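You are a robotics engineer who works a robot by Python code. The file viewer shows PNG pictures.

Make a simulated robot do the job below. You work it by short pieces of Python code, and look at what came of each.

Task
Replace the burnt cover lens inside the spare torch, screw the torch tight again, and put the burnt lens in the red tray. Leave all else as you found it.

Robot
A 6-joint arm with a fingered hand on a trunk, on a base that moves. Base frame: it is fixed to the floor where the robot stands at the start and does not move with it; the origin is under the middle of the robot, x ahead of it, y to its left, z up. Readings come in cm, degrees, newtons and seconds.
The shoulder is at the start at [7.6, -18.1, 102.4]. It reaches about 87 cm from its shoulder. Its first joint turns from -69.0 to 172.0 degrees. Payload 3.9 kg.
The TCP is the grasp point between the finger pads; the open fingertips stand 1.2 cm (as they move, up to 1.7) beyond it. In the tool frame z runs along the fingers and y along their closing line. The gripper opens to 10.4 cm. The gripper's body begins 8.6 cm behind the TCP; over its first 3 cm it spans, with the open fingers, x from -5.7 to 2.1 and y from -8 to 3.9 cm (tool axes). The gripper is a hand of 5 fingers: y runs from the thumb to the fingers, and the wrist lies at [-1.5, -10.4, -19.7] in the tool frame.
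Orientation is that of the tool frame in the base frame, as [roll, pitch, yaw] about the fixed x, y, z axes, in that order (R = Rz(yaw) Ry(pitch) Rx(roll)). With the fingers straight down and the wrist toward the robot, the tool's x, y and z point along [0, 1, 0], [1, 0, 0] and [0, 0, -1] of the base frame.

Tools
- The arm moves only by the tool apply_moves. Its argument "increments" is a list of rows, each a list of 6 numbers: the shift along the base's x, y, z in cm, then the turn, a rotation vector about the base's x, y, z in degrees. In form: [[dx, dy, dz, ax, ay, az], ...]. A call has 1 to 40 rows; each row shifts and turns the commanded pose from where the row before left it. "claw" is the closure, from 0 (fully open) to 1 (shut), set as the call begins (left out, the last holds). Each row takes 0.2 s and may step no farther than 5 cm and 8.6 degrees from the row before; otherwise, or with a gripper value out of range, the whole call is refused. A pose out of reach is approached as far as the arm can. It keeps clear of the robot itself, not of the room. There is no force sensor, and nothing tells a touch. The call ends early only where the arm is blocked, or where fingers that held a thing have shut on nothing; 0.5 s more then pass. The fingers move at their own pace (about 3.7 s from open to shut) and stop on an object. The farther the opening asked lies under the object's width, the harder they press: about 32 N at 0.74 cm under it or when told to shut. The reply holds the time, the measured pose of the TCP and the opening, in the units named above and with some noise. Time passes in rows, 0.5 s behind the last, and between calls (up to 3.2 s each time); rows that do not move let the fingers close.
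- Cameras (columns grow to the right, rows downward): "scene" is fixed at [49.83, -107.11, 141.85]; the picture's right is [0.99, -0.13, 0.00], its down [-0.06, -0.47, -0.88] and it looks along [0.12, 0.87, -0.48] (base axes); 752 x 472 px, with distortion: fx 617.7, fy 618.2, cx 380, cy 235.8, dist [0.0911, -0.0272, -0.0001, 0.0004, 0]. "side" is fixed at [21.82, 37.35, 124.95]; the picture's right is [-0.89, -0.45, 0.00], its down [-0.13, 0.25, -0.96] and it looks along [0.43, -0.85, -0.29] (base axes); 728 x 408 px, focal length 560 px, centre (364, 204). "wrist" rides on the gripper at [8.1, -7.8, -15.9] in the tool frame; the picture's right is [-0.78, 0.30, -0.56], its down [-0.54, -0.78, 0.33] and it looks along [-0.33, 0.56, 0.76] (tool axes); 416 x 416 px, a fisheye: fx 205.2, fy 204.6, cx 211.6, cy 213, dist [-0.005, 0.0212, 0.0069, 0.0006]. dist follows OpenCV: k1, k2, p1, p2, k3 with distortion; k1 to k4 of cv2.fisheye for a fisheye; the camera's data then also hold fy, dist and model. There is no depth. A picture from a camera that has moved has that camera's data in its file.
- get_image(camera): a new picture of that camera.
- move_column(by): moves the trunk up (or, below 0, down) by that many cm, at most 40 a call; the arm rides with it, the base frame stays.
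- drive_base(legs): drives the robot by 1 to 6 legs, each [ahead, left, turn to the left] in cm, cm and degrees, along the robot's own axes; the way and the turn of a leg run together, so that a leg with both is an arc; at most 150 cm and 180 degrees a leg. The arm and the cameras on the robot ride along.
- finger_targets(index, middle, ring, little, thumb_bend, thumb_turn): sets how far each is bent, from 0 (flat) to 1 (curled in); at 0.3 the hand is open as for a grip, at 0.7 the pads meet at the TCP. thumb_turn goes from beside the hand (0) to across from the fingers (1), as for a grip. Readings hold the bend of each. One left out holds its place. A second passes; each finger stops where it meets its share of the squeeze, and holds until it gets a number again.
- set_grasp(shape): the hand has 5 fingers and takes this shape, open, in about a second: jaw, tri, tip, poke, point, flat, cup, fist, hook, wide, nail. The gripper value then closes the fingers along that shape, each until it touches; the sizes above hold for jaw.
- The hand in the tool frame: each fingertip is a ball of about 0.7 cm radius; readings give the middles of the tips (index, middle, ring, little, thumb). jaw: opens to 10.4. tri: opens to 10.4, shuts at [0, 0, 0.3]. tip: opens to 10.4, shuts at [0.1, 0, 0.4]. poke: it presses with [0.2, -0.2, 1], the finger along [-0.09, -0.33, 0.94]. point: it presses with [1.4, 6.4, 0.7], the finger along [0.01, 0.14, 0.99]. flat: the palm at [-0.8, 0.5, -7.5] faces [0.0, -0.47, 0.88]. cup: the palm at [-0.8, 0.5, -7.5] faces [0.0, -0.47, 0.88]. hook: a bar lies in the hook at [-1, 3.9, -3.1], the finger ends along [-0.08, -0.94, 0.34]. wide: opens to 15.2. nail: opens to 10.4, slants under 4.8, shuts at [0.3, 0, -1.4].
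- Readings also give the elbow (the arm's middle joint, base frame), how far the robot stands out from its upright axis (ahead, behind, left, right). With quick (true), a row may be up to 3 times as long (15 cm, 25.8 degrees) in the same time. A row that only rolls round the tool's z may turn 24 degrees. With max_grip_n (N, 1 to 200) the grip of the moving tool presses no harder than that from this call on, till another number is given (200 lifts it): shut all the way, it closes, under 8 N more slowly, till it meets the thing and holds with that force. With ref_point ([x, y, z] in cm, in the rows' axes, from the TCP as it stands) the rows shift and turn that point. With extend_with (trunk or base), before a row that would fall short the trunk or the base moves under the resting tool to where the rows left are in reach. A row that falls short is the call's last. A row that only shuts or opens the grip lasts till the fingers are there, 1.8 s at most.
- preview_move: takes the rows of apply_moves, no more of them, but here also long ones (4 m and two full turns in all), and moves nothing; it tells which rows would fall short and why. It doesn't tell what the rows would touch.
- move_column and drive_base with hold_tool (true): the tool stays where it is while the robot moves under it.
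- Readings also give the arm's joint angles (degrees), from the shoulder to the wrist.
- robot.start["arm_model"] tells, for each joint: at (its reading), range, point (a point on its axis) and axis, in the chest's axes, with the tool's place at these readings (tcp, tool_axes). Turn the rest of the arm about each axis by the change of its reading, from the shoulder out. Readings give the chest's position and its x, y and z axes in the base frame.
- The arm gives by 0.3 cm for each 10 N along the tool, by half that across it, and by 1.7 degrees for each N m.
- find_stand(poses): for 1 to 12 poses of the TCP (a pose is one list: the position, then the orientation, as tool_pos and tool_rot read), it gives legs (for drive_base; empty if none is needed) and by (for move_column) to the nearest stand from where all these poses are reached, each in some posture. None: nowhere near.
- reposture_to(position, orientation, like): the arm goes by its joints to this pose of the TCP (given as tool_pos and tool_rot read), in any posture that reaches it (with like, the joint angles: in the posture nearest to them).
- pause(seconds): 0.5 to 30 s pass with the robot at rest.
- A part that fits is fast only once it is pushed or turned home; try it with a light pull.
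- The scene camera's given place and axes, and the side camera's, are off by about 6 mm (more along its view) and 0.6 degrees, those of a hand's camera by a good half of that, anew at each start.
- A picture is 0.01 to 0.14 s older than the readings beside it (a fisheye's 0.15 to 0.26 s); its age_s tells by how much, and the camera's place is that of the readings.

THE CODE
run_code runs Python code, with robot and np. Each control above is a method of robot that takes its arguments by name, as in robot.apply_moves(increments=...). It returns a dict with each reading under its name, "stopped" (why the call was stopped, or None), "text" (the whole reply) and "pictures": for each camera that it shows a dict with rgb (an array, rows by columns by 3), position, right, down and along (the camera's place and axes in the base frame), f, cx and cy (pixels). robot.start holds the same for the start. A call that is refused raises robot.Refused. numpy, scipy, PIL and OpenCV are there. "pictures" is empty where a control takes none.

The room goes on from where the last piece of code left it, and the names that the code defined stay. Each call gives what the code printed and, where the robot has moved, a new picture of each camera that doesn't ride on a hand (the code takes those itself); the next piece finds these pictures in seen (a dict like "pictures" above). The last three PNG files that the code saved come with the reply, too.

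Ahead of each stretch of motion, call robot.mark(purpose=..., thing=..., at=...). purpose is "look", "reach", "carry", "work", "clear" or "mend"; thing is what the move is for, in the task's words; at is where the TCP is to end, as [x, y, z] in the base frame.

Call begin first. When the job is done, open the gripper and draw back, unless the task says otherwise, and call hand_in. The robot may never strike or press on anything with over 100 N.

Request:
begin()

```text
The code runs in /workdir/runs/start0.
clock: 0.0
tool_pos: [29.59, -41.59, 113.79]
tool_rot: [180.0, -0.1, 90.1]
opening: 10.39
shape: jaw
bend: [0.3, 0.3, 0.3, 0.3, 0.3, 0.97]
fingertips: [[0.63, 5.81, 0.34], [-1.07, 5.94, 0.37], [-2.77, 5.87, -0.04], [-4.24, 5.66, -1.91], [0.0, -5.89, 0.18]]
joint angles: [79.4, 103.2, 0.0, 121.8, 115.8, -107.0, 32.3]
elbow: [1.92, -50.33, 108.23]
trunk travel left (down, up): [-14.5, 31.2]
robot x, y, heading: [-0.1, -0.0, 0.0]
stands out: [37.2, 28.4, 28.4, 58.2]
chest position: [3.86, -0.45, 103.37]
chest axes: [[0.9677, 0.001, -0.252], [0.0, 1.0, 0.0039], [0.252, -0.0038, 0.9677]]
at 0 s; pictures: scene, side
```

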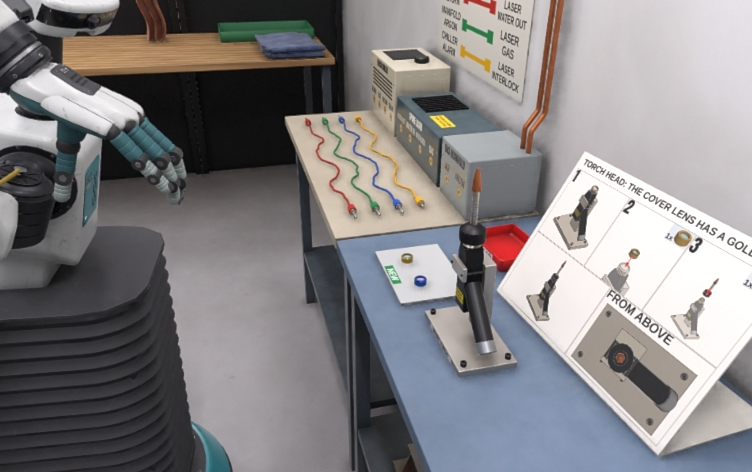

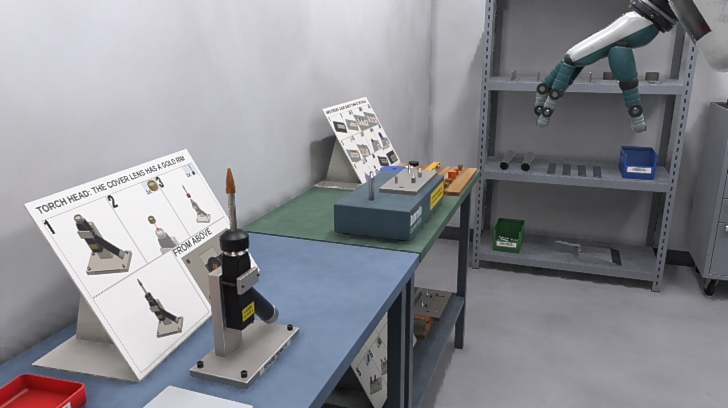

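```python
from PIL import Image
import cv2
print(robot.start.keys())
print(robot.start['arm_model'])
P=robot.start['pictures']
for k,v in P.items():
    print(k,{a:b for a,b in v.items() if a!='rgb'})
def crop(p,box,s,name):
    im=Image.fromarray(np.asarray(p['rgb']).astype(np.uint8)).crop(box)
    im=im.resize((im.width*s,im.height*s),Image.BICUBIC); im.save(name)
crop(P['scene'],(490,140,752,472),4,'a.png')
crop(P['side'],(10,140,320,408),4,'b.png')
crop(P['scene'],(360,150,560,390),5,'c.png')
```

```text
dict_keys(['stopped', 'text', 'clock', 'tool_pos', 'tool_rot', 'opening', 'shape', 'bend', 'fingertips', 'joint angles', 'elbow', 'trunk travel left (down, up)', 'robot x, y, heading', 'stands out', 'chest position', 'chest axes', 'pictures', 'arm_model'])
{'at': [79.44, 103.16, 0.0, 121.84, 115.78, -107.0, 32.34], 'range': [[-66.0, 170.0], [-23.0, 147.0], [0.0, 0.0], [2.0, 144.0], [-164.0, 164.0], [-115.0, 115.0], [-172.0, 172.0]], 'point': [[3.87, -10.76, 0.13], [3.86, -17.73, 0.15], [1.63, -27.39, 0.6], [-3.04, -49.93, 4.59], [-0.67, -47.39, 14.12], [7.01, -41.95, 33.46], [11.33, -41.98, 30.05]], 'axis': [[-0.001, -1.0, 0.0038], [-0.1824, -0.0035, -0.9832], [0.0, 0.0, 0.0], [-0.9572, 0.2293, 0.1767], [0.2736, 0.5164, 0.8115], [0.331, -0.8427, 0.4247], [0.7837, -0.0052, -0.6211]], 'slides': [False, False, False, False, False, False, False], 'tcp': [22.1, -40.58, 17.0], 'tool_axes': [[0.0015, 1.0, -0.0065], [0.9677, 0.0002, 0.2521], [0.2521, -0.0067, -0.9677]]}
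scene {'position': array([  49.83, -107.11,  141.85]), 'right': array([ 0.9911, -0.1333,  0.    ]), 'down': array([-0.0634, -0.4713, -0.8797]), 'along': array([ 0.1173,  0.8718, -0.4756]), 'f': 617.7, 'cx': 380.0, 'cy': 235.8, 'fy': 618.2, 'dist': array([ 0.0911, -0.0272, -0.0001,  0.0004,  0.    ]), 'model': 'radial', 'age_s': 0.027}
wrist {'position': array([ 21.73, -33.38, 129.71]), 'right': array([ 0.2972, -0.7761,  0.5562]), 'down': array([-0.7773, -0.535 , -0.3311]), 'along': array([ 0.5544, -0.334 , -0.7623]), 'f': 205.2, 'cx': 211.6, 'cy': 213.0, 'fy': 204.6, 'dist': array([-0.005 ,  0.0212,  0.0069,  0.0006]), 'model': 'fisheye', 'age_s': 0.219}
side {'position': array([ 21.82,  37.35, 124.95]), 'right': array([-0.8918, -0.4525,  0.    ]), 'down': array([-0.1293,  0.2548, -0.9583]), 'along': array([ 0.4336, -0.8546, -0.2857]), 'f': 560.5, 'cx': 364.0, 'cy': 204.0, 'age_s': 0.022}
at 0 s; pictures: a.png, b.png, c.png
```

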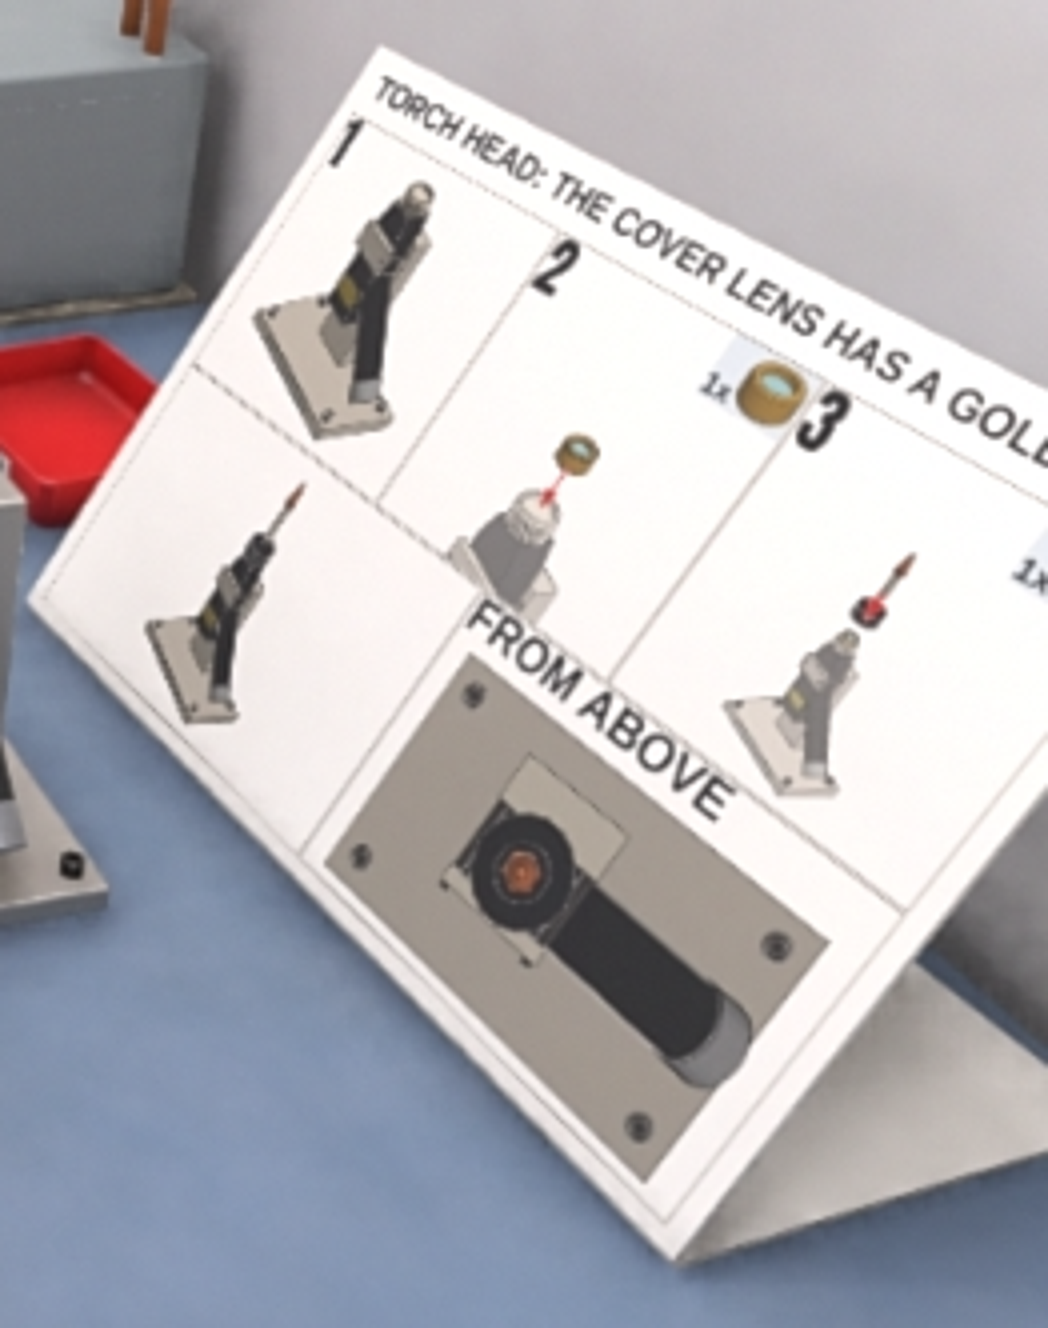

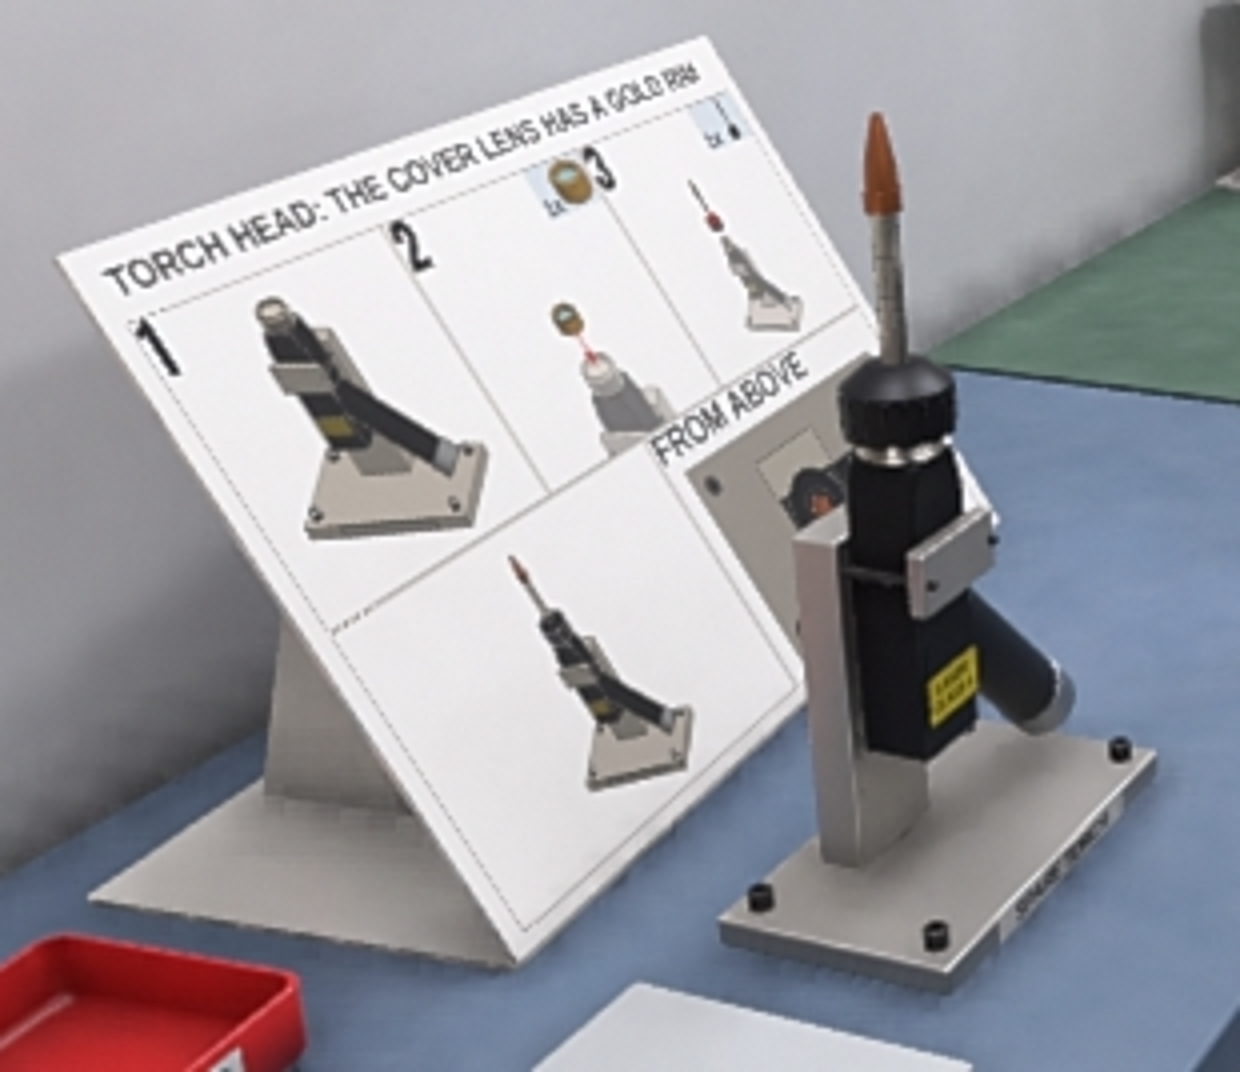

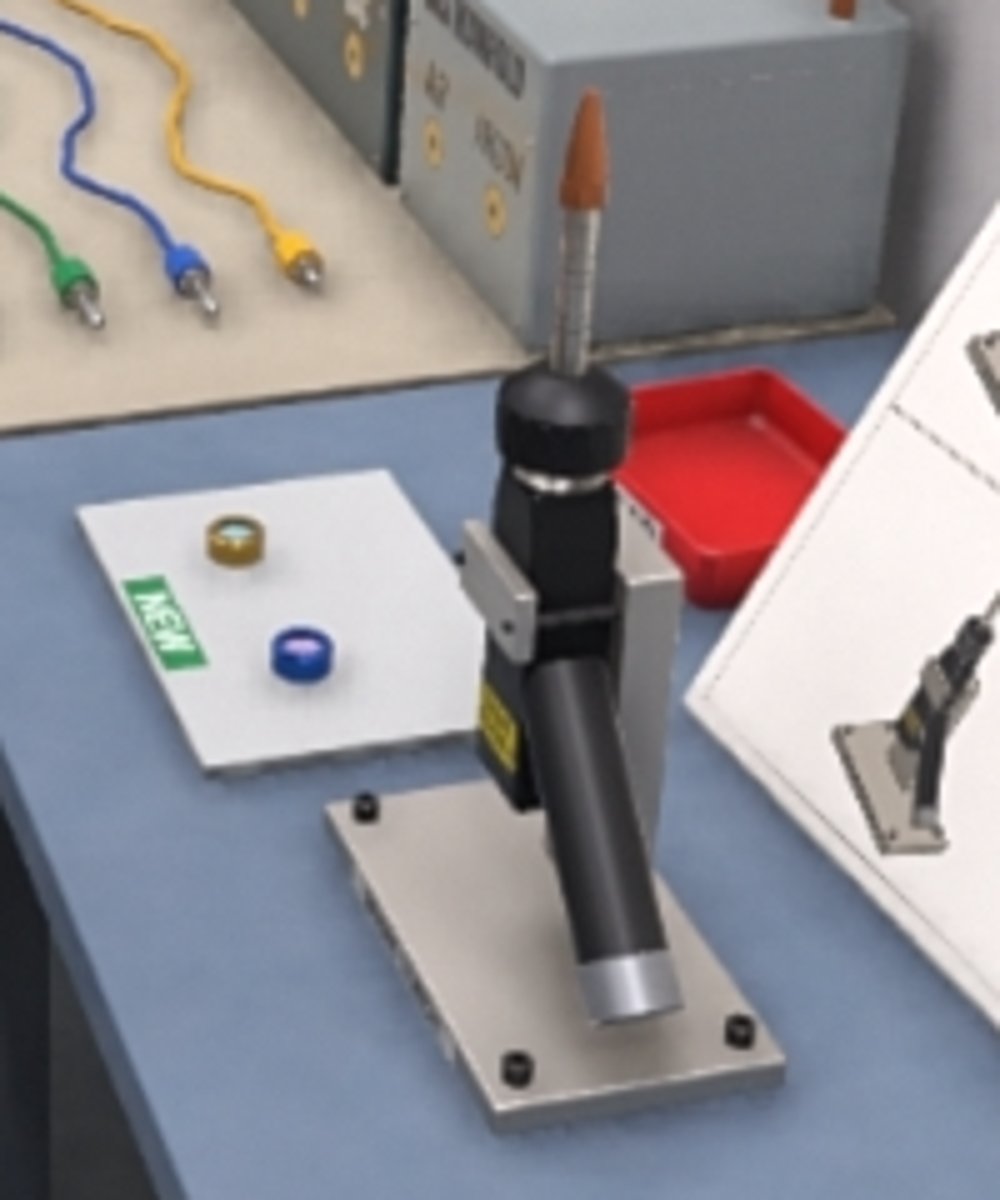

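```python
from scipy.spatial.transform import Rotation as Rot
np.set_printoptions(precision=2,suppress=True,linewidth=160)
def K(p): return np.array([[p['f'],0,p['cx']],[0,p.get('fy',p['f']),p['cy']],[0,0,1.]])
def Rc(p): return np.array([p['right'],p['down'],p['along']],float).T
def ray(p,uv):
    pts=np.array([[uv]],float)
    if p.get('model')=='fisheye': n=cv2.fisheye.undistortPoints(pts,K(p),np.array(p['dist'],float))[0,0]
    elif 'dist' in p: n=cv2.undistortPoints(pts,K(p),np.array(p['dist'],float))[0,0]
    else: n=np.array([(uv[0]-p['cx'])/p['f'],(uv[1]-p['cy'])/p['f']])
    d=Rc(p)@np.array([n[0],n[1],1.]); return np.array(p['position'],float),d/np.linalg.norm(d)
def proj(p,X):
    X=np.atleast_2d(np.array(X,float)); c=(X-p['position'])@Rc(p)
    if p.get('model')=='fisheye':
        r=np.hypot(c[:,0],c[:,1]); th=np.arctan2(r,c[:,2]); k=p['dist']
        td=th*(1+k[0]*th**2+k[1]*th**4+k[2]*th**6+k[3]*th**8)
        return np.c_[p['cx']+p['f']*td*c[:,0]/r,p['cy']+p['fy']*td*c[:,1]/r]
    return cv2.projectPoints(c,np.zeros(3),np.zeros(3),K(p),np.array(p.get('dist',np.zeros(5)),float))[0][:,0]
def tri(*obs):
    A=np.zeros((3,3));b=np.zeros(3);rs=[ray(p,uv) for p,uv in obs]
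    for o,d in rs:
        M=np.eye(3)-np.outer(d,d);A+=M;b+=M@o
    X=np.linalg.solve(A,b)
    return X,[round(float(np.linalg.norm(np.cross(X-o,d))),2) for o,d in rs]
def onz(p,uv,z):
    o,d=ray(p,uv); return o+d*(z-o[2])/d[2]
S,D=P['scene'],P['side']
cs=lambda x,y:(360+x/5-.5,150+y/5-.5)
cd=lambda x,y:(10+x/4-.5,140+y/4-.5)
for n,a,b in [('tip',(592,88),(877,112)),('noz base',(583,205),(883,210)),('tube base',(569,370),(895,362)),('ring',(558,478),(900,452)),
  ('bolt FL',(366,802),(936,930)),('bolt FR',(517,1062),(1120,742)),('plate FL',(326,806),(948,972)),('plate FR',(497,1112),(1157,752)),('mat far',(386,470),(0,0))][:-1]:
    print(n,tri((S,cs(*a)),(D,cd(*b))))
print('card corner',tri((S,cs(688,703)),(D,cd(518,963))))
print('tray corner',tri((S,cs(700,555)),(D,cd(293,975))))
Image.fromarray(P['wrist']['rgb']).resize((1248,1248),Image.BICUBIC).save('a.png')
```

```text
tip (array([ 75.39, -24.55, 107.02]), [0.27, 0.27])
noz base (array([ 75.42, -24.55, 103.29]), [0.23, 0.23])
tube base (array([ 75.36, -24.41,  97.53]), [0.36, 0.36])
ring (array([ 75.34, -24.42,  93.82]), [0.24, 0.24])
bolt FL (array([ 70.76, -18.91,  77.79]), [0.48, 0.48])
bolt FR (array([ 72.47, -33.45,  77.98]), [0.47, 0.47])
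plate FL (array([ 69.51, -17.91,  77.02]), [0.51, 0.51])
plate FR (array([ 71.51, -34.72,  77.13]), [0.52, 0.52])
card corner (array([ 84.83, -12.04,  76.25]), [0.45, 0.45])
tray corner (array([87.41, -5.22, 78.85]), [0.13, 0.13])
at 0 s; pictures: a.png
```

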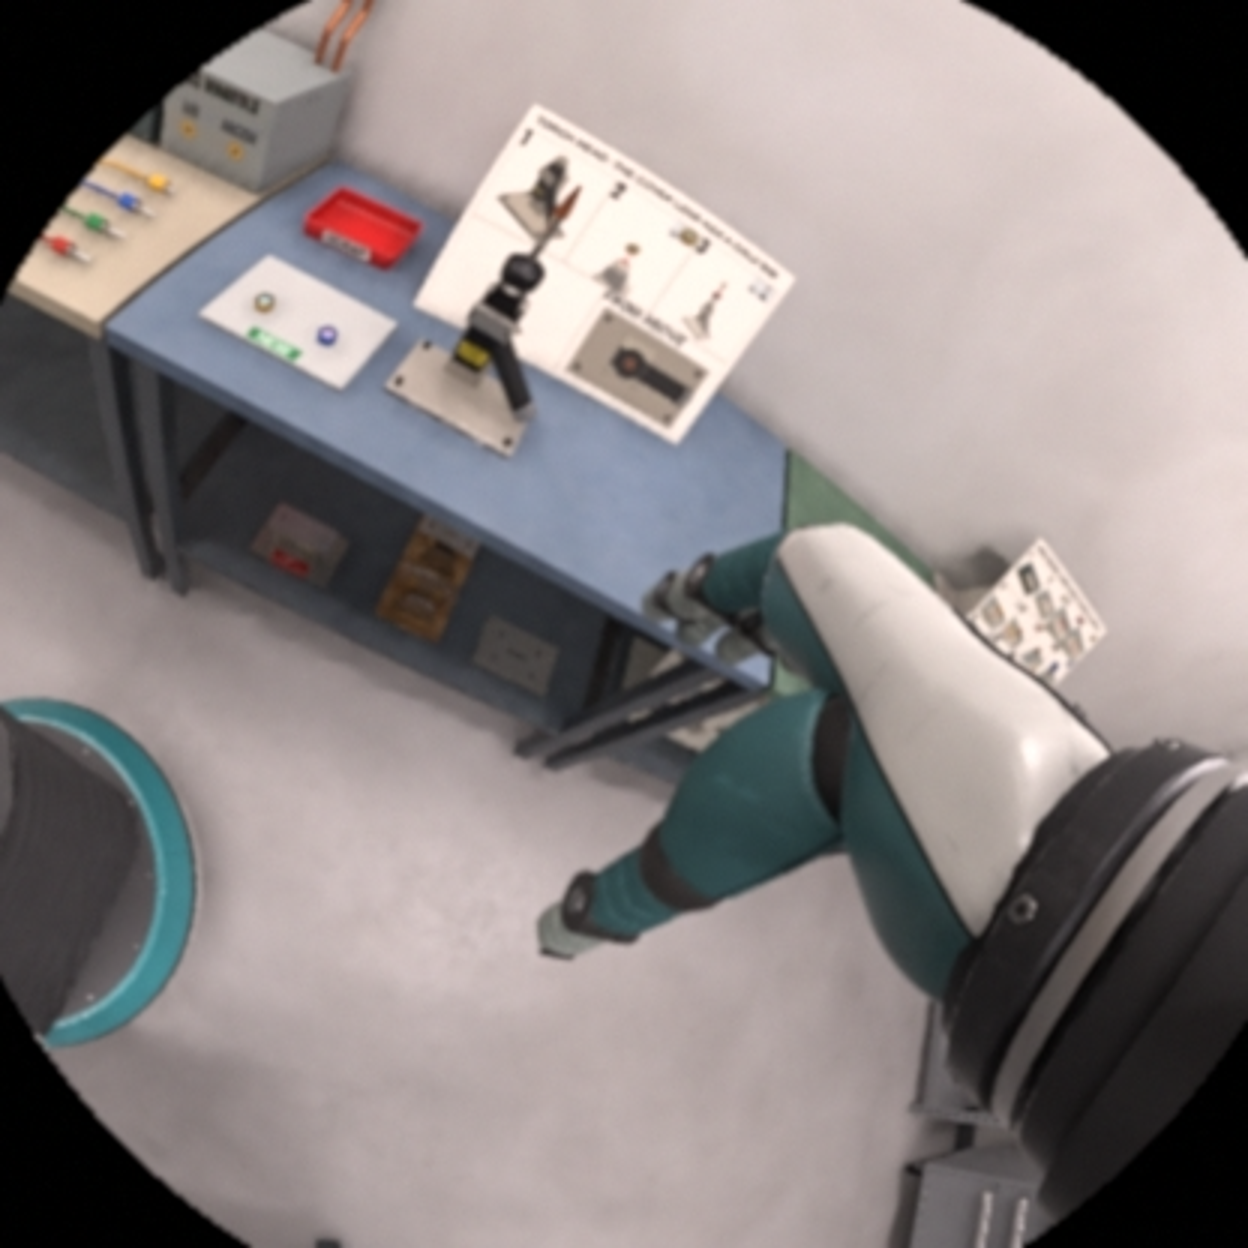

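```python
def avg(cam,n=6):
    ps=[robot.get_image(camera=cam) for i in range(n)]
    p=dict(ps[-1]['pictures'][cam]); p['rgb']=np.mean([q['pictures'][cam]['rgb'].astype(float) for q in ps],0)
    for k in ['position','right','down','along']: p[k]=np.mean([q['pictures'][cam][k] for q in ps],0)
    p['rd']=ps[-1]
    return p
S0=avg('scene');D0=avg('side');W0=avg('wrist')
print(S0['rd']['text']); print(S0['rd'].keys())
from PIL import ImageDraw
def zoom(p,box,s,name=None,pts=None,grid=10,gam=1.0):
    a=(255*(np.clip(np.asarray(p['rgb'],float),0,255)/255)**gam).astype(np.uint8)
    box=tuple(int(b) for b in box)
    im=Image.fromarray(a).crop(box); im=im.resize((im.width*s,im.height*s),Image.BICUBIC)
    d=ImageDraw.Draw(im)
    if grid:
        for x in range(-(-box[0]//grid)*grid,box[2],grid):
            X=(x-box[0]+.5)*s; d.line([(X,0),(X,8)],fill=(255,255,0)); d.text((X+2,8),str(x),fill=(255,255,0))
        for y in range(-(-box[1]//grid)*grid,box[3],grid):
            Y=(y-box[1]+.5)*s; d.line([(0,Y),(8,Y)],fill=(255,255,0)); d.text((10,Y-4),str(y),fill=(255,255,0))
    if pts is not None:
        for u,v in pts:
            X=(u-box[0]+.5)*s;Y=(v-box[1]+.5)*s; d.ellipse([X-1.2,Y-1.2,X+1.2,Y+1.2],fill=(0,255,0))
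    if name: im.save(name)
    return im
def side_by(ims,name):
    W=sum(i.width for i in ims);H=max(i.height for i in ims);o=Image.new('RGB',(W,H));x=0
    for i in ims:o.paste(i,(x,0));x+=i.width
    o.save(name)
side_by([zoom(S0,(445,160,505,270),10,gam=.6),zoom(D0,(205,160,265,270),10,gam=.6)],'a.png')
side_by([zoom(S0,(610,225,700,300),12)],'b.png')
zoom(S0,(0,50,210,230),6,'c.png',gam=.8)
for n,uv in [('edge',(337,241)),('edge',(430,471)),('gold',(406.7,259)),('blue',(420,282)),('mat',(375.5,251.5)),('mat',(437,244)),('mat',(401,303.5)),('tray',(505,248)),('card',(659,455)),('wall',(540,218))]:
    print(n,onz(S0,uv,76.2))
print(tri((S0,(584.5,151)),(D0,(23,203))))
print(tri((W0,(794/3-.5,276/3-.5)),(D0,(186.5,148.5))))
print(tri((W0,(264/3-.5,302/3-.5)),(S0,(406.7,257.5))))
print(tri((W0,(580/3-.5,186/3-.5)),(S0,cs(592,88)),(D0,cd(877,112))))
```

```text
taken
dict_keys(['stopped', 'text', 'taken', 'pictures'])
edge [56.33 12.11 76.2 ]
edge [ 63.89 -51.39  76.2 ]
gold [70.19  2.4  76.2 ]
blue [71.26 -6.69 76.2 ]
mat [64.13  6.38 76.2 ]
mat [77.83  7.85 76.2 ]
mat [ 66.36 -13.46  76.2 ]
tray [91.9   4.19 76.2 ]
card [ 94.59 -52.35  76.2 ]
wall [104.37  16.92  76.2 ]
(array([ 99.47,  -8.72, 102.46]), [0.09, 0.09])
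(array([105.71, -47.32, 103.27]), [0.28, 0.28])
(array([70.26,  2.72, 76.4 ]), [0.03, 0.03])
(array([ 75.18, -23.55, 106.97]), [0.62, 0.62, 0.63])
at 0 s; pictures: a.png, b.png, c.png
```

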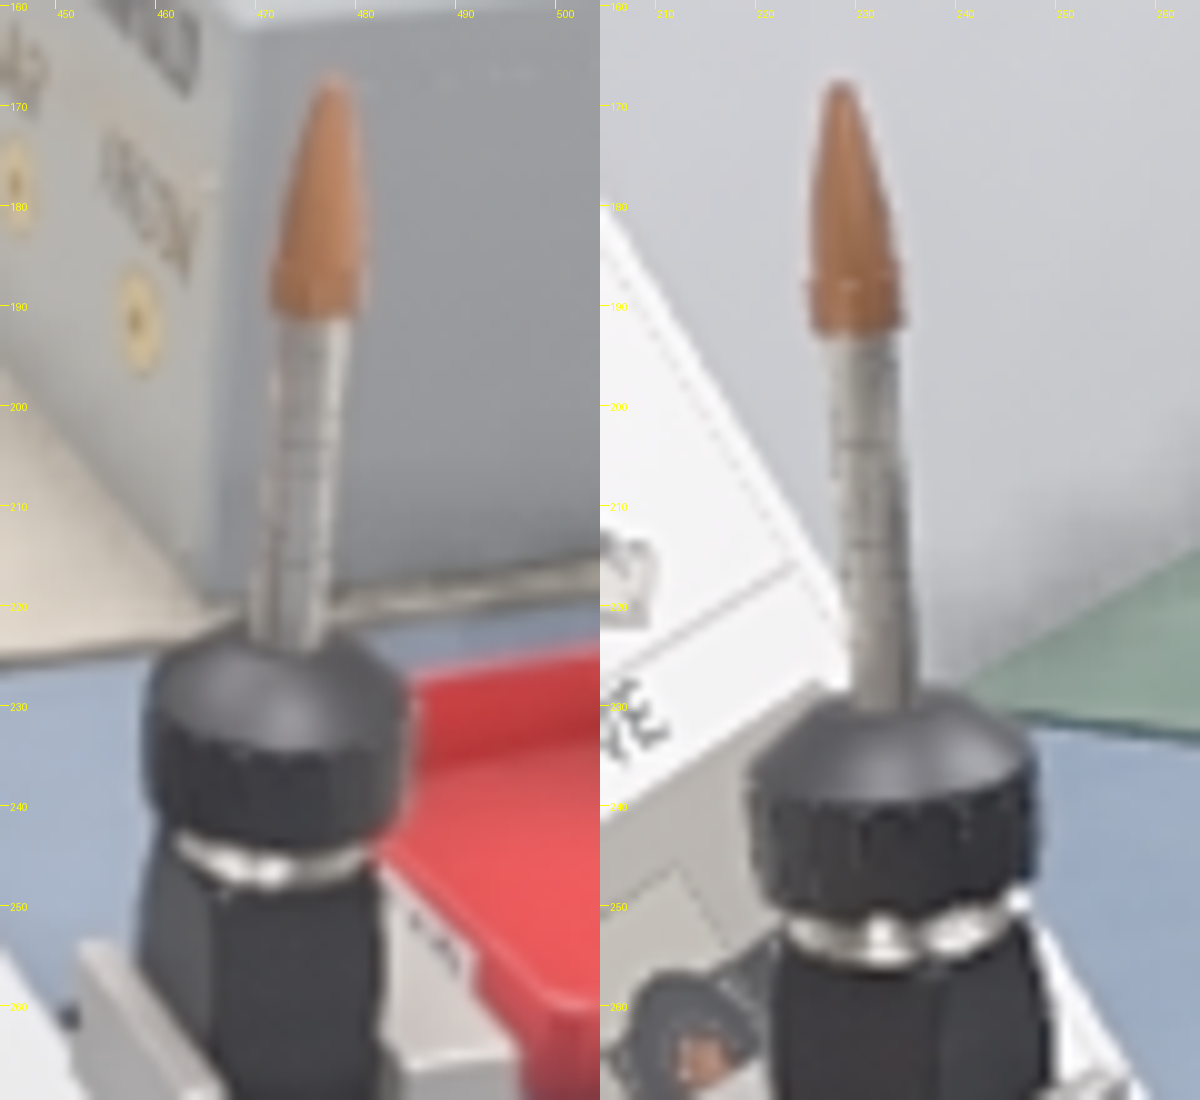

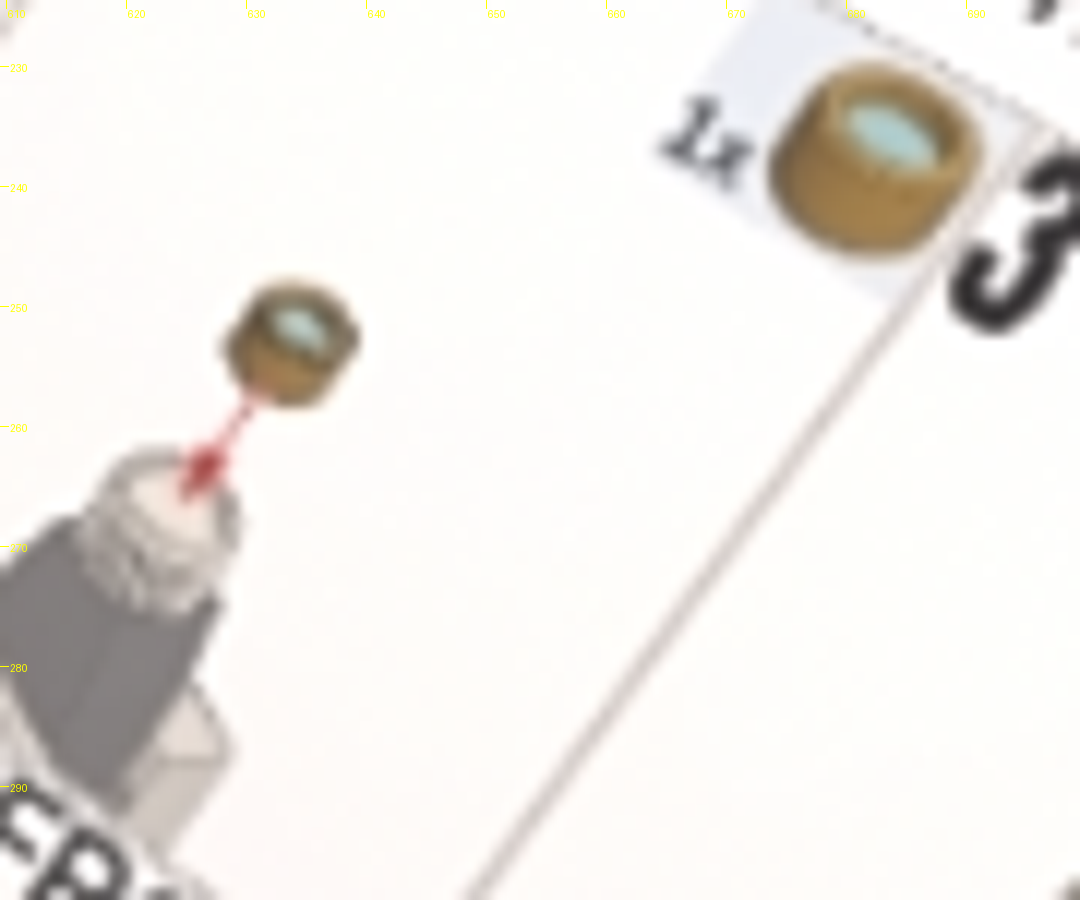

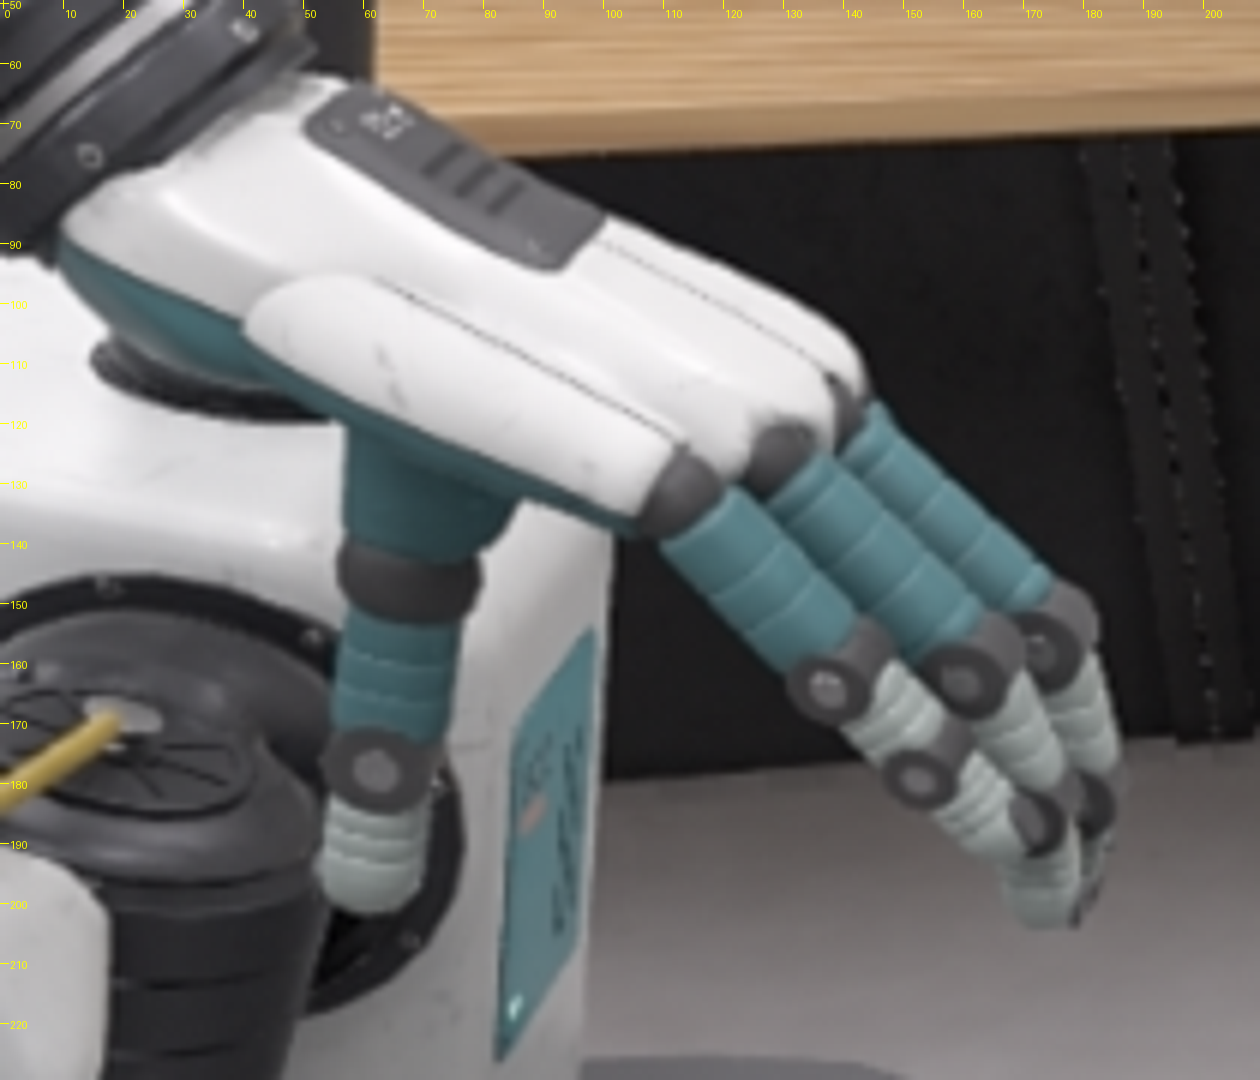

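```python
AM=robot.start['arm_model']
q0=np.array(AM['at']);rng=np.array(AM['range']);pts_=np.array(AM['point']);ax_=np.array(AM['axis'])
T0=np.array(AM['tcp']);R0=np.array(AM['tool_axes']).T
J=[0,1,3,4,5,6]
def rot(a,deg):
    a=np.array(a,float);a/=np.linalg.norm(a);t=np.radians(deg);Kx=np.array([[0,-a[2],a[1]],[a[2],0,-a[0]],[-a[1],a[0],0]])
    return np.eye(3)+np.sin(t)*Kx+(1-np.cos(t))*Kx@Kx
def fk(q):
    R=np.eye(3);t=np.zeros(3);P_=[];A_=[]
    for j in J:
        P_.append(R@pts_[j]+t);A_.append(R@ax_[j])
        Rj=rot(ax_[j],q[j]-q0[j]); t=R@(pts_[j]-Rj@pts_[j])+t; R=R@Rj
    return R@T0+t,R@R0,np.array(P_),np.array(A_)
def ik(p,R,q,chest,it=40):
    cp,cR=chest; p=cR.T@(np.array(p)-cp);R=cR.T@R;q=np.array(q,float)
    for i in range(it):
        x,Rx,P_,A_=fk(q)
        e=np.r_[(p-x)/30,Rot.from_matrix(R@Rx.T).as_rotvec()]
        if np.linalg.norm(e)<1e-4: return q,True
        Jm=np.vstack([np.cross(A_,x-P_).T/30,A_.T])
        dq=np.linalg.solve(Jm.T@Jm+1e-4*np.eye(6),Jm.T@e); m=np.abs(dq).max()
        if m>.4:dq*=.4/m
        q[J]+=np.degrees(dq)
    return q,False
def margin(q): return min(min(q[j]-rng[j,0],rng[j,1]-q[j]) for j in J)
def chest_of(r): return np.array(r['chest position']),np.array(r['chest axes']).T
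def Rof(r): return Rot.from_euler('xyz',r['tool_rot'],degrees=True).as_matrix()
ch0=chest_of(robot.start)
x,Rx,P_,A_=fk(q0);print(ch0[0]+ch0[1]@x, ch0[1]@Rx, (ch0[1]@P_.T).T+ch0[0])
Rdown=np.array([[0,1,0],[1,0,0],[0,0,-1.]]).T
def Rg(yaw,th,ph=0): # th: world-up leans to tool +x
    return rot([0,0,1],yaw)@Rdown@rot([0,1,0],th)@rot([1,0,0],ph)
print(Rg(0,30).T@[0,0,1])
def eul(R): return Rot.from_matrix(R).as_euler('xyz',degrees=True)
C=np.array([75.3,-24.2,96])
for ys in [(-60,0,60,120),(-30,30,90,150),(0,60,120,180),(-90,-30,30,90)]:
    print(ys,robot.find_stand(poses=[list(C)+list(eul(Rg(y,30))) for y in ys])['text'])
```

```text
[ 29.53 -41.07 114.09] [[-0.  1.  0.]
 [ 1.  0. -0.]
 [-0.  0. -1.]] [[  7.64 -11.21 102.48]
 [  7.63 -18.18 102.47]
 [  2.07 -50.4  108.38]
 [  6.77 -47.89 117.02]
 [ 19.08 -42.52 133.82]
 [ 22.4  -42.53 129.43]]
[ 0.5   0.   -0.87]
(-60, 0, 60, 120) legs: [[30.0, -45.0, 0.0], [0.0, 0.0, 60.0]]
by: 30.0
(-30, 30, 90, 150) legs: None
by: None
(0, 60, 120, 180) legs: None
by: None
(-90, -30, 30, 90) legs: [[22.5, -7.5, 0.0], [0.0, 0.0, 15.0]]
by: 10.0
at 0 s; pictures: scene, side
```

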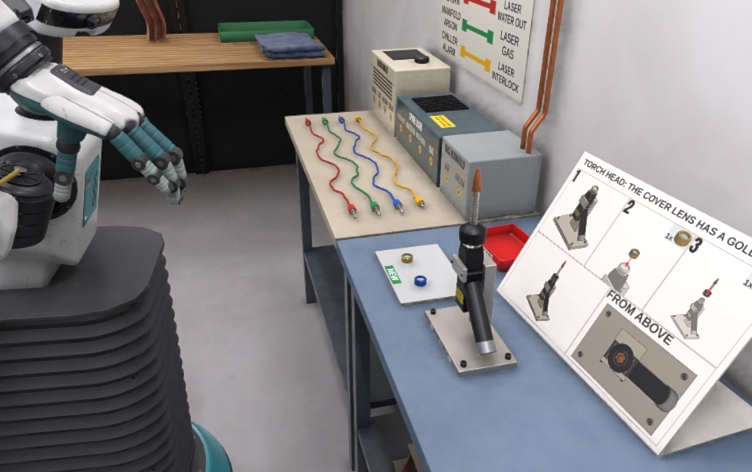

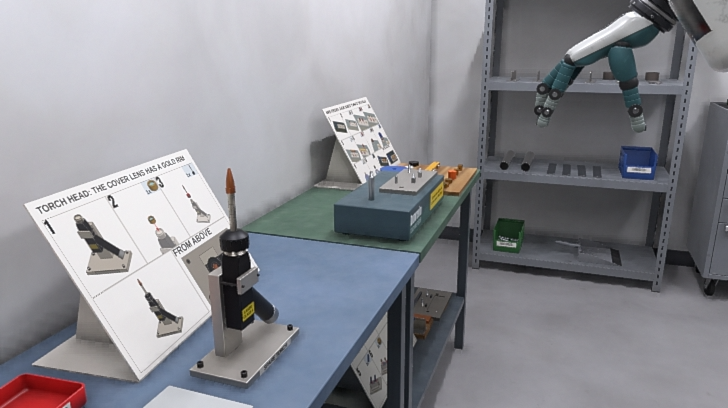

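```python
import time
def chest_at(x,y,h,dz):
    Rz=rot([0,0,1],h); return np.array([x,y,dz])+Rz@ch0[0],Rz@ch0[1]
rs=np.random.RandomState(0)
def wrap(q): return (np.array(q)+180)%360-180
def all_ik(p,R,ch,n=25):
    out=[]
    for i in range(n):
        q,ok=ik(p,R,rng[:,0]+rs.rand(7)*(rng[:,1]-rng[:,0]),ch)
        q=wrap(q)
        if ok and margin(q)>0 and not any(np.abs(q-o).max()<2 for o in out): out.append(q)
    return out
def sweep(p,th,y0,q,ch,ph=0,m=3):
    res=[]
    for sg in(-1,1):
        qq=q.copy();y=y0
        while abs(y-y0)<360:
            q2,ok=ik(p,Rg(y+sg*5,th,ph),qq,ch,12)
            if not ok or margin(q2)<m or np.abs(q2-qq).max()>25:break
            qq=q2;y+=sg*5
        res.append((y,qq))
    return res
t=time.time()
for st in [(25,0,0,0),(25,0,0,10),(25,0,0,20),(25,0,0,30),(25,-10,0,20),(25,10,0,20),(22.5,-7.5,15,10),(22.5,-7.5,15,20),(24,-10,30,20),(24,-10,30,10),(24,0,20,15)]:
    ch=chest_at(*st);print(st)
    for q in all_ik(C,Rg(0,30),ch,14):
        r=sweep(C,30,0,q,ch);print('   ',q.round(),r[0][0],r[1][0],r[0][1].round(),r[1][1].round())
print(time.time()-t)
```

```text
(25, 0, 0, 0)
    [  54.   56.    0.  107. -100.   92. -145.] -35 20 [  58.   52.    0.  124. -126.  108. -108.] [  59.   48.    0.   94.  -95.  101. -167.]
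    [   8.  116.    0.  110.  -46.   32. -165.] -35 0 [ 12. 140.   0. 122. -87.  26. -81.] [   8.  116.    0.  110.  -46.   32. -165.]
    [ 50.  54.   0. 130.  77. -94.  57.] -20 35 [  52.   41.    0.  139.   56. -112.   72.] [  62.   43.    0.  110.   96. -109.   23.]
(25, 0, 0, 10)
    [  -5.  112.    0.  112.  -53.   19. -166.] -15 0 [  -2.  121.    0.  117.  -90.   16. -111.] [  -5.  112.    0.  112.  -53.   19. -166.]
    [ 29.  58.   0. 133.  69. -77.  52.] -20 50 [ 30.  42.   0. 140.  44. -95.  67.] [  53.   38.    0.  103.   94. -112.    1.]
    [  33.   62.    0.  110. -100.   72. -150.] -50 10 [  40.   47.    0.  133. -146.  107.  -97.] [  37.   57.    0.  104.  -96.   78. -163.]
    [ -0. 109.   0. 133.  72. -22.  72.] -20 5 [ -2. 104.   0. 140.  40. -40. 111.] [ -2. 117.   0. 131.  89. -14.  56.]
    [ -5. 138.   0. 126. 159.  -1.   4.] 0 0 [ -5. 138.   0. 126. 159.  -1.   4.] [ -5. 138.   0. 126. 159.  -1.   4.]
(25, 0, 0, 20)
    [  20.   57.    0.  107. -105.   60. -158.] -50 5 [  22.   44.    0.  132. -157.   91.  -96.] [  22.   55.    0.  104. -101.   64. -166.]
    [ 17.  47.   0. 129.  57. -72.  41.] -70 55 [ 24. -18.   0. 127. -41. -90.  59.] [  45.   32.    0.   97.   85. -111.  -14.]
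    [ -26.  135.    0.  108. -116.  -12.  -90.] -5 20 [ -25.  130.    0.  109. -101.   -7. -106.] [ -31.  143.    0.   98. -136.  -31.  -78.]
    [-24. 139.   0. 127. 140.  17.  16.] -5 10 [-25. 141.   0. 128. 150.  21.  13.] [-25. 131.   0. 124. 108.  10.  34.]
(25, 0, 0, 30)
    [  14.   46.    0.   98. -110.   54. -171.] -40 0 [   9.   42.    0.  121. -157.   66. -107.] [  14.   46.    0.   98. -110.   54. -171.]
    [ 12.  34.   0. 119.  49. -67.  27.] -80 60 [ 14. -19.   0. 114. -48. -74.  81.] [  42.   25.    0.   85.   74. -110.  -33.]
    [-47. 146.   0. 119. 131.  36.  25.] 0 0 [-47. 146.   0. 119. 131.  36.  25.] [-47. 146.   0. 119. 131.  36.  25.]
(25, -10, 0, 20)
    [  26.    6.    0.  132.   29. -100.   28.] -25 50 [ 24. -18.   0. 134.  -8. -97.  26.] [  43.   17.    0.  109.   70. -112.   -3.]
    [  27.   35.    0.  116. -127.   78. -150.] -30 15 [  24.   25.    0.  132. -158.   91. -122.] [  31.   33.    0.  107. -116.   82. -168.]
(25, 10, 0, 20)
(22.5, -7.5, 15, 10)
(22.5, -7.5, 15, 20)
(24, -10, 30, 20)
(24, -10, 30, 10)
(24, 0, 20, 15)
1.2940425872802734
at 0 s; pictures: none, as the robot has not moved
```

```python
def ranges(p,th,ch,ph=0,ys=(-120,-80,-40,0,40,80)):
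    out={}
    for y in ys:
        for q in all_ik(p,Rg(y,th,ph),ch,12):
            if margin(q)<3: continue
            r=sweep(p,th,y,q,ch,ph); out[(r[0][0],r[1][0])]=(r[0][1].round(),r[1][1].round())
    return sorted(out.items(),key=lambda k:k[0][0]-k[0][1])
t=time.time()
for x in (5,15,25):
  for y in (-15,0,15):
    for dz in (10,20,30):
        st=(x,y,0,dz);r=ranges(C,30,chest_at(*st))
        print(st,[(k,'+' if v[1][5]>0 else '-') for k,v in r[:3]], r[0][1] if r else '')
print(time.time()-t)
```

```text
(5, -15, 0, 10) [((-35, 45), '-'), ((-80, -55), '+'), ((25, 45), '+')] (array([ 60., -19.,   0.,  90., -20., -89.,  45.]), array([  89.,    2.,    0.,   40.,   47., -100.,  -22.]))
(5, -15, 0, 20) [((-35, 45), '-'), ((-85, -55), '+'), ((20, 40), '+')] (array([ 50., -19.,   0.,  87., -20., -76.,  46.]), array([ 85.,   2.,   0.,  30.,  46., -90., -32.]))
(5, -15, 0, 30) [((-45, 35), '-'), ((-110, -55), '+')] (array([ 43., -19.,   0.,  75., -31., -60.,  62.]), array([ 74.,   2.,   0.,  33.,  45., -77., -30.]))
(5, 0, 0, 10) [((-135, 35), '-'), ((-105, -75), '+')] (array([  90.,  -13.,    0.,   21.,  -49., -111.,  145.]), array([  91.,   16.,    0.,   34.,   51., -100.,  -26.]))
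(5, 0, 0, 20) [((-135, 30), '-'), ((-135, -75), '+')] (array([  88.,  -12.,    0.,    8.,  -46., -100.,  157.]), array([ 79.,  16.,   0.,  40.,  52., -91., -26.]))
(5, 0, 0, 30) [((-125, 20), '-'), ((-125, -75), '+'), ((0, 20), '+')] (array([ 76., -12.,   0.,  12., -51., -88., 155.]), array([ 68.,  16.,   0.,  42.,  52., -77., -24.]))
(5, 15, 0, 10) [((-135, 10), '-'), ((-30, 10), '+'), ((-125, -95), '+')] (array([  88.,    1.,    0.,   26.,  -47., -104.,  134.]), array([ 89.,  29.,   0.,  36.,  50., -91., -16.]))
(5, 15, 0, 20) [((-135, 5), '-'), ((-135, -95), '+'), ((-55, -25), '+')] (array([ 83.,   1.,   0.,  17., -45., -94., 144.]), array([ 75.,  29.,   0.,  42.,  54., -81., -15.]))
(5, 15, 0, 30) [((-125, 0), '-'), ((-130, -95), '+'), ((-50, -30), '+')] (array([ 73.,   2.,   0.,  18., -46., -81., 143.]), array([ 74.,  27.,   0.,  27.,  55., -66., -23.]))
(15, -15, 0, 10) [((-15, 25), '-'), ((-20, 10), '+'), ((40, 55), '+')] (array([  51.,  -17.,    0.,  114.,   -4., -106.,   27.]), array([  59.,    2.,    0.,  102.,   43., -111.,   14.]))
(15, -15, 0, 20) [((-20, 55), '-'), ((30, 80), '+'), ((-15, 5), '+')] (array([ 38., -19.,   0., 112.,  -8., -89.,  27.]), array([  62.,    3.,    0.,   76.,   53., -112.,  -20.]))
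(15, -15, 0, 30) [((-25, 75), '-'), ((20, 70), '+')] (array([ 28., -19.,   0., 103., -10., -71.,  31.]), array([  75.,   -0.,    0.,   32.,   45., -105.,  -57.]))
(15, 0, 0, 10) [((-115, 35), '-'), ((-45, 5), '+'), ((25, 45), '+')] (array([  59.,  -18.,    0.,   83.,  -67., -112.,  101.]), array([  64.,   26.,    0.,   86.,   71., -110.,   -0.]))
(15, 0, 0, 20) [((-125, 50), '-'), ((20, 70), '+'), ((-45, -5), '+')] (array([  53.,  -17.,    0.,   73.,  -64., -110.,  122.]), array([  64.,   21.,    0.,   68.,   66., -111.,  -26.]))
(15, 0, 0, 30) [((-145, 60), '-'), ((-125, -75), '+'), ((10, 55), '+')] (array([  58.,  -14.,    0.,   46.,  -52., -112.,  157.]), array([  71.,   16.,    0.,   37.,   55., -105.,  -55.]))
(15, 15, 0, 10) [((-115, 30), '-'), ((-70, -15), '+'), ((-15, 40), '+')] (array([  59.,    4.,    0.,   86.,  -46., -112.,   97.]), array([  73.,   39.,    0.,   62.,   73., -109.,  -17.]))
(15, 15, 0, 20) [((-135, 40), '-'), ((-35, 15), '-'), ((-65, -20), '+')] (array([  57.,    2.,    0.,   68.,  -48., -112.,  125.]), array([  77.,   33.,    0.,   37.,   63., -107.,  -43.]))
(15, 15, 0, 30) [((-160, 30), '-'), ((-75, 0), '-'), ((-60, -25), '+')] (array([  69.,    2.,    0.,   27.,  -38., -108.,  165.]), array([ 67.,  33.,   0.,  37.,  66., -92., -43.]))
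(25, -15, 0, 10) [((-20, 25), '+')] (array([  43.,   15.,    0.,  132., -154.,  112., -131.]), array([  49.,   22.,    0.,  107., -118.,  103., -166.]))
(25, -15, 0, 20) [((-5, 40), '-'), ((-20, 15), '+'), ((40, 60), '+')] (array([  28.,  -17.,    0.,  131.,    5., -103.,   16.]), array([  39.,    6.,    0.,  116.,   55., -112.,    4.]))
(25, -15, 0, 30) [((-10, 55), '-'), ((30, 75), '+'), ((-15, 5), '+')] (array([ 15., -17.,   0., 123.,   4., -82.,  15.]), array([  38.,    4.,    0.,   98.,   54., -110.,  -22.]))
(25, 0, 0, 10) [((-20, 50), '-'), ((-50, 10), '+'), ((10, 65), '+')] (array([ 30.,  42.,   0., 140.,  44., -95.,  67.]), array([  53.,   38.,    0.,  103.,   94., -112.,    1.]))
(25, 0, 0, 20) [((-70, 55), '-'), ((-50, 5), '+'), ((15, 65), '+')] (array([ 24., -18.,   0., 127., -41., -90.,  59.]), array([  45.,   32.,    0.,   97.,   85., -111.,  -14.]))
(25, 0, 0, 30) [((-80, 60), '-'), ((-45, 10), '-'), ((15, 70), '+')] (array([ 14., -19.,   0., 114., -48., -74.,  81.]), array([  42.,   25.,    0.,   85.,   74., -110.,  -33.]))
(25, 15, 0, 10) [((10, 90), '+'), ((15, 40), '-'), ((-85, -65), '+')] (array([  0.,  96.,   0.,  86., -39.,  51., 155.]), array([-55., 142.,   0.,  38.,   6., 111.,  69.]))
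(25, 15, 0, 20) [((0, 70), '+'), ((-115, -60), '-'), ((0, 50), '+')] (array([-13.,  92.,   0.,  90., -38.,  32., 154.]), array([-61., 137.,   0.,  48.,  16.,  91.,  76.]))
(25, 15, 0, 30) [((-135, 55), '-'), ((-5, 65), '+'), ((-65, -20), '+')] (array([  33.,    3.,    0.,   87.,  -46., -109.,  129.]), array([  52.,   38.,    0.,   58.,   77., -110.,  -51.]))
12.818297147750854
at 0 s; pictures: none, as the robot has not moved
```

```python
for n,uv in [('trayrim',cs(765,370)),('trayrim',cs(700,555)),('trayrim',cs(630,388))]: print(n,onz(S0,uv,78.8))
for uv in [(342,188),(421,227),(383,255),(304,217)]: print(onz(W0,(uv[0]/3-.5,uv[1]/3-.5),78.5))
qn=np.array([30,10,0,100,20,-70,30.])
def best(p,th,ch,ys=range(-120,121,15)):
    o=[]
    for y in ys:
        q,ok=ik(p,Rg(y,th),qn,ch,60)
        if ok and margin(q)>4 and q[5]<-10 and q[3]>15:o.append(y)
    return (min(o),max(o),len(o)) if o else None
for st in [(18,3,0,20),(18,3,0,25),(20,5,0,25),(18,-5,10,20),(18,-5,10,25),(15,-5,10,20),(15,-8,15,20),(15,-8,15,25),(18,-8,15,25),(15,-10,20,20),(15,-10,20,25),(15,-5,15,20),(15,-5,15,25),(15,0,10,20)]:
    ch=chest_at(*st)
    r=ranges(C,28,ch,ys=(-40,0))
    print(st,r[0][0],'seat',best(C,0,ch),'new',best([70.2,2.5,77],0,ch),'tray',best([89,2,79],0,ch),'parkR',best([70,-44,77.5],28,ch),'parkL',best([80,-13,77.5],28,ch),'parkF',best([65,-20,77.5],28,ch))
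```

```text
trayrim [95.27 10.23 78.8 ]
trayrim [87.59 -4.95 78.8 ]
trayrim [88.89  9.35 78.8 ]
[95.1  11.63 78.5 ]
[97.44 -1.73 78.5 ]
[87.08 -2.56 78.5 ]
[84.89  9.81 78.5 ]
(18, 3, 0, 20) (-125, 50) seat (-75, 60, 10) new (90, 105, 2) tray (30, 45, 2) parkR (-120, 15, 10) parkL (-60, 45, 8) parkF (-75, 60, 10)
(18, 3, 0, 25) (-130, 55) seat (-90, 75, 12) new (75, 120, 4) tray (15, 30, 2) parkR (-120, 0, 9) parkL (-120, 30, 10) parkF (-105, 75, 13)
(20, 5, 0, 25) (-130, 55) seat (-75, 75, 11) new (60, 120, 5) tray (15, 45, 3) parkR (-120, 0, 9) parkL (-120, 45, 12) parkF (-120, 75, 14)
(18, -5, 10, 20) (-110, 60) seat (-45, 75, 9) new (90, 120, 3) tray (15, 60, 4) parkR (-120, 45, 12) parkL (-120, 60, 11) parkF (-60, 75, 10)
(18, -5, 10, 25) (-120, 65) seat (-75, 90, 12) new (75, 120, 4) tray (0, 45, 4) parkR (-120, 30, 11) parkL (-120, 45, 12) parkF (-75, 75, 11)
(15, -5, 10, 20) (-110, 60) seat (-60, 75, 10) new (75, 120, 4) tray (-15, 45, 5) parkR (-120, 45, 12) parkL (-120, 45, 12) parkF (-75, 75, 11)
(15, -8, 15, 20) (-105, 65) seat (-45, 90, 10) new (60, 120, 5) tray (-15, 45, 5) parkR (-120, 45, 12) parkL (-120, 60, 13) parkF (-75, 75, 11)
(15, -8, 15, 25) (-115, 70) seat (-60, 90, 11) new (60, 120, 5) tray (15, 30, 2) parkR (-120, 45, 12) parkL (-105, 45, 11) parkF (-120, 90, 15)
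(18, -8, 15, 25) (-110, 70) seat (-60, 90, 11) new (75, 120, 4) tray (-15, 60, 6) parkR (-120, 45, 12) parkL (-120, 60, 13) parkF (-75, 90, 12)
(15, -10, 20, 20) (-95, 70) seat (-30, 90, 9) new (60, 120, 5) tray (-15, 60, 6) parkR (-120, 60, 10) parkL (-120, 60, 13) parkF (-120, 90, 15)
(15, -10, 20, 25) (-105, 75) seat (-60, 105, 12) new (45, 120, 6) tray (0, 45, 4) parkR (-120, 45, 12) parkL (-105, 45, 11) parkF (-120, 90, 15)
(15, -5, 15, 20) (-105, 65) seat (-45, 90, 10) new (45, 120, 6) tray (-30, 60, 7) parkR (-120, 45, 11) parkL (-120, 60, 13) parkF (-120, 75, 14)
(15, -5, 15, 25) (-115, 70) seat (-60, 90, 11) new (45, 120, 6) tray (0, 45, 4) parkR (-120, 30, 11) parkL (-120, 45, 12) parkF (-120, 90, 15)
(15, 0, 10, 20) (-110, 60) seat (-60, 75, 10) new (45, 120, 6) tray (-30, 45, 6) parkR (-120, 30, 11) parkL (-120, 45, 12) parkF (-120, 75, 14)
at 0 s; pictures: none, as the robot has not moved
```

```python
for st in [(15,5,15,20),(15,0,25,20),(15,-5,30,20),(18,-8,35,20),(15,-10,35,20),(15,-12,40,20),(18,-15,45,20),(15,-10,35,16),(15,-10,35,24),(18,-10,35,22),(18,-10,40,22),(13,-5,25,18),(20,15,0,20),(20,10,10,20)]:
    ch=chest_at(*st)
    r=ranges(C,28,ch,ys=(-40,0))
    print(st,r[0][0],'seat',best(C,0,ch),'new',best([70.2,2.5,77],0,ch),'tray',best([90,3,79],0,ch),'parkR',best([70,-44,77.5],28,ch),'parkL',best([80,-13,77.5],28,ch),'parkF',best([65,-20,77.5],28,ch))
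```

```text
Traceback (most recent call last):
  File "code8", line 5, in <module>
    print(st,r[0][0],'seat',best(C,0,ch),'new',best([70.2,2.5,77],0,ch),'tray',best([90,3,79],0,ch),'parkR',best([70,-44,77.5],28,ch),'parkL',best([80,-13,77.5],28,ch),'parkF',best([65,-20,77.5],28,ch))
             ~^^^
IndexError: list index out of range
at 0 s; pictures: none, as the robot has not moved
```

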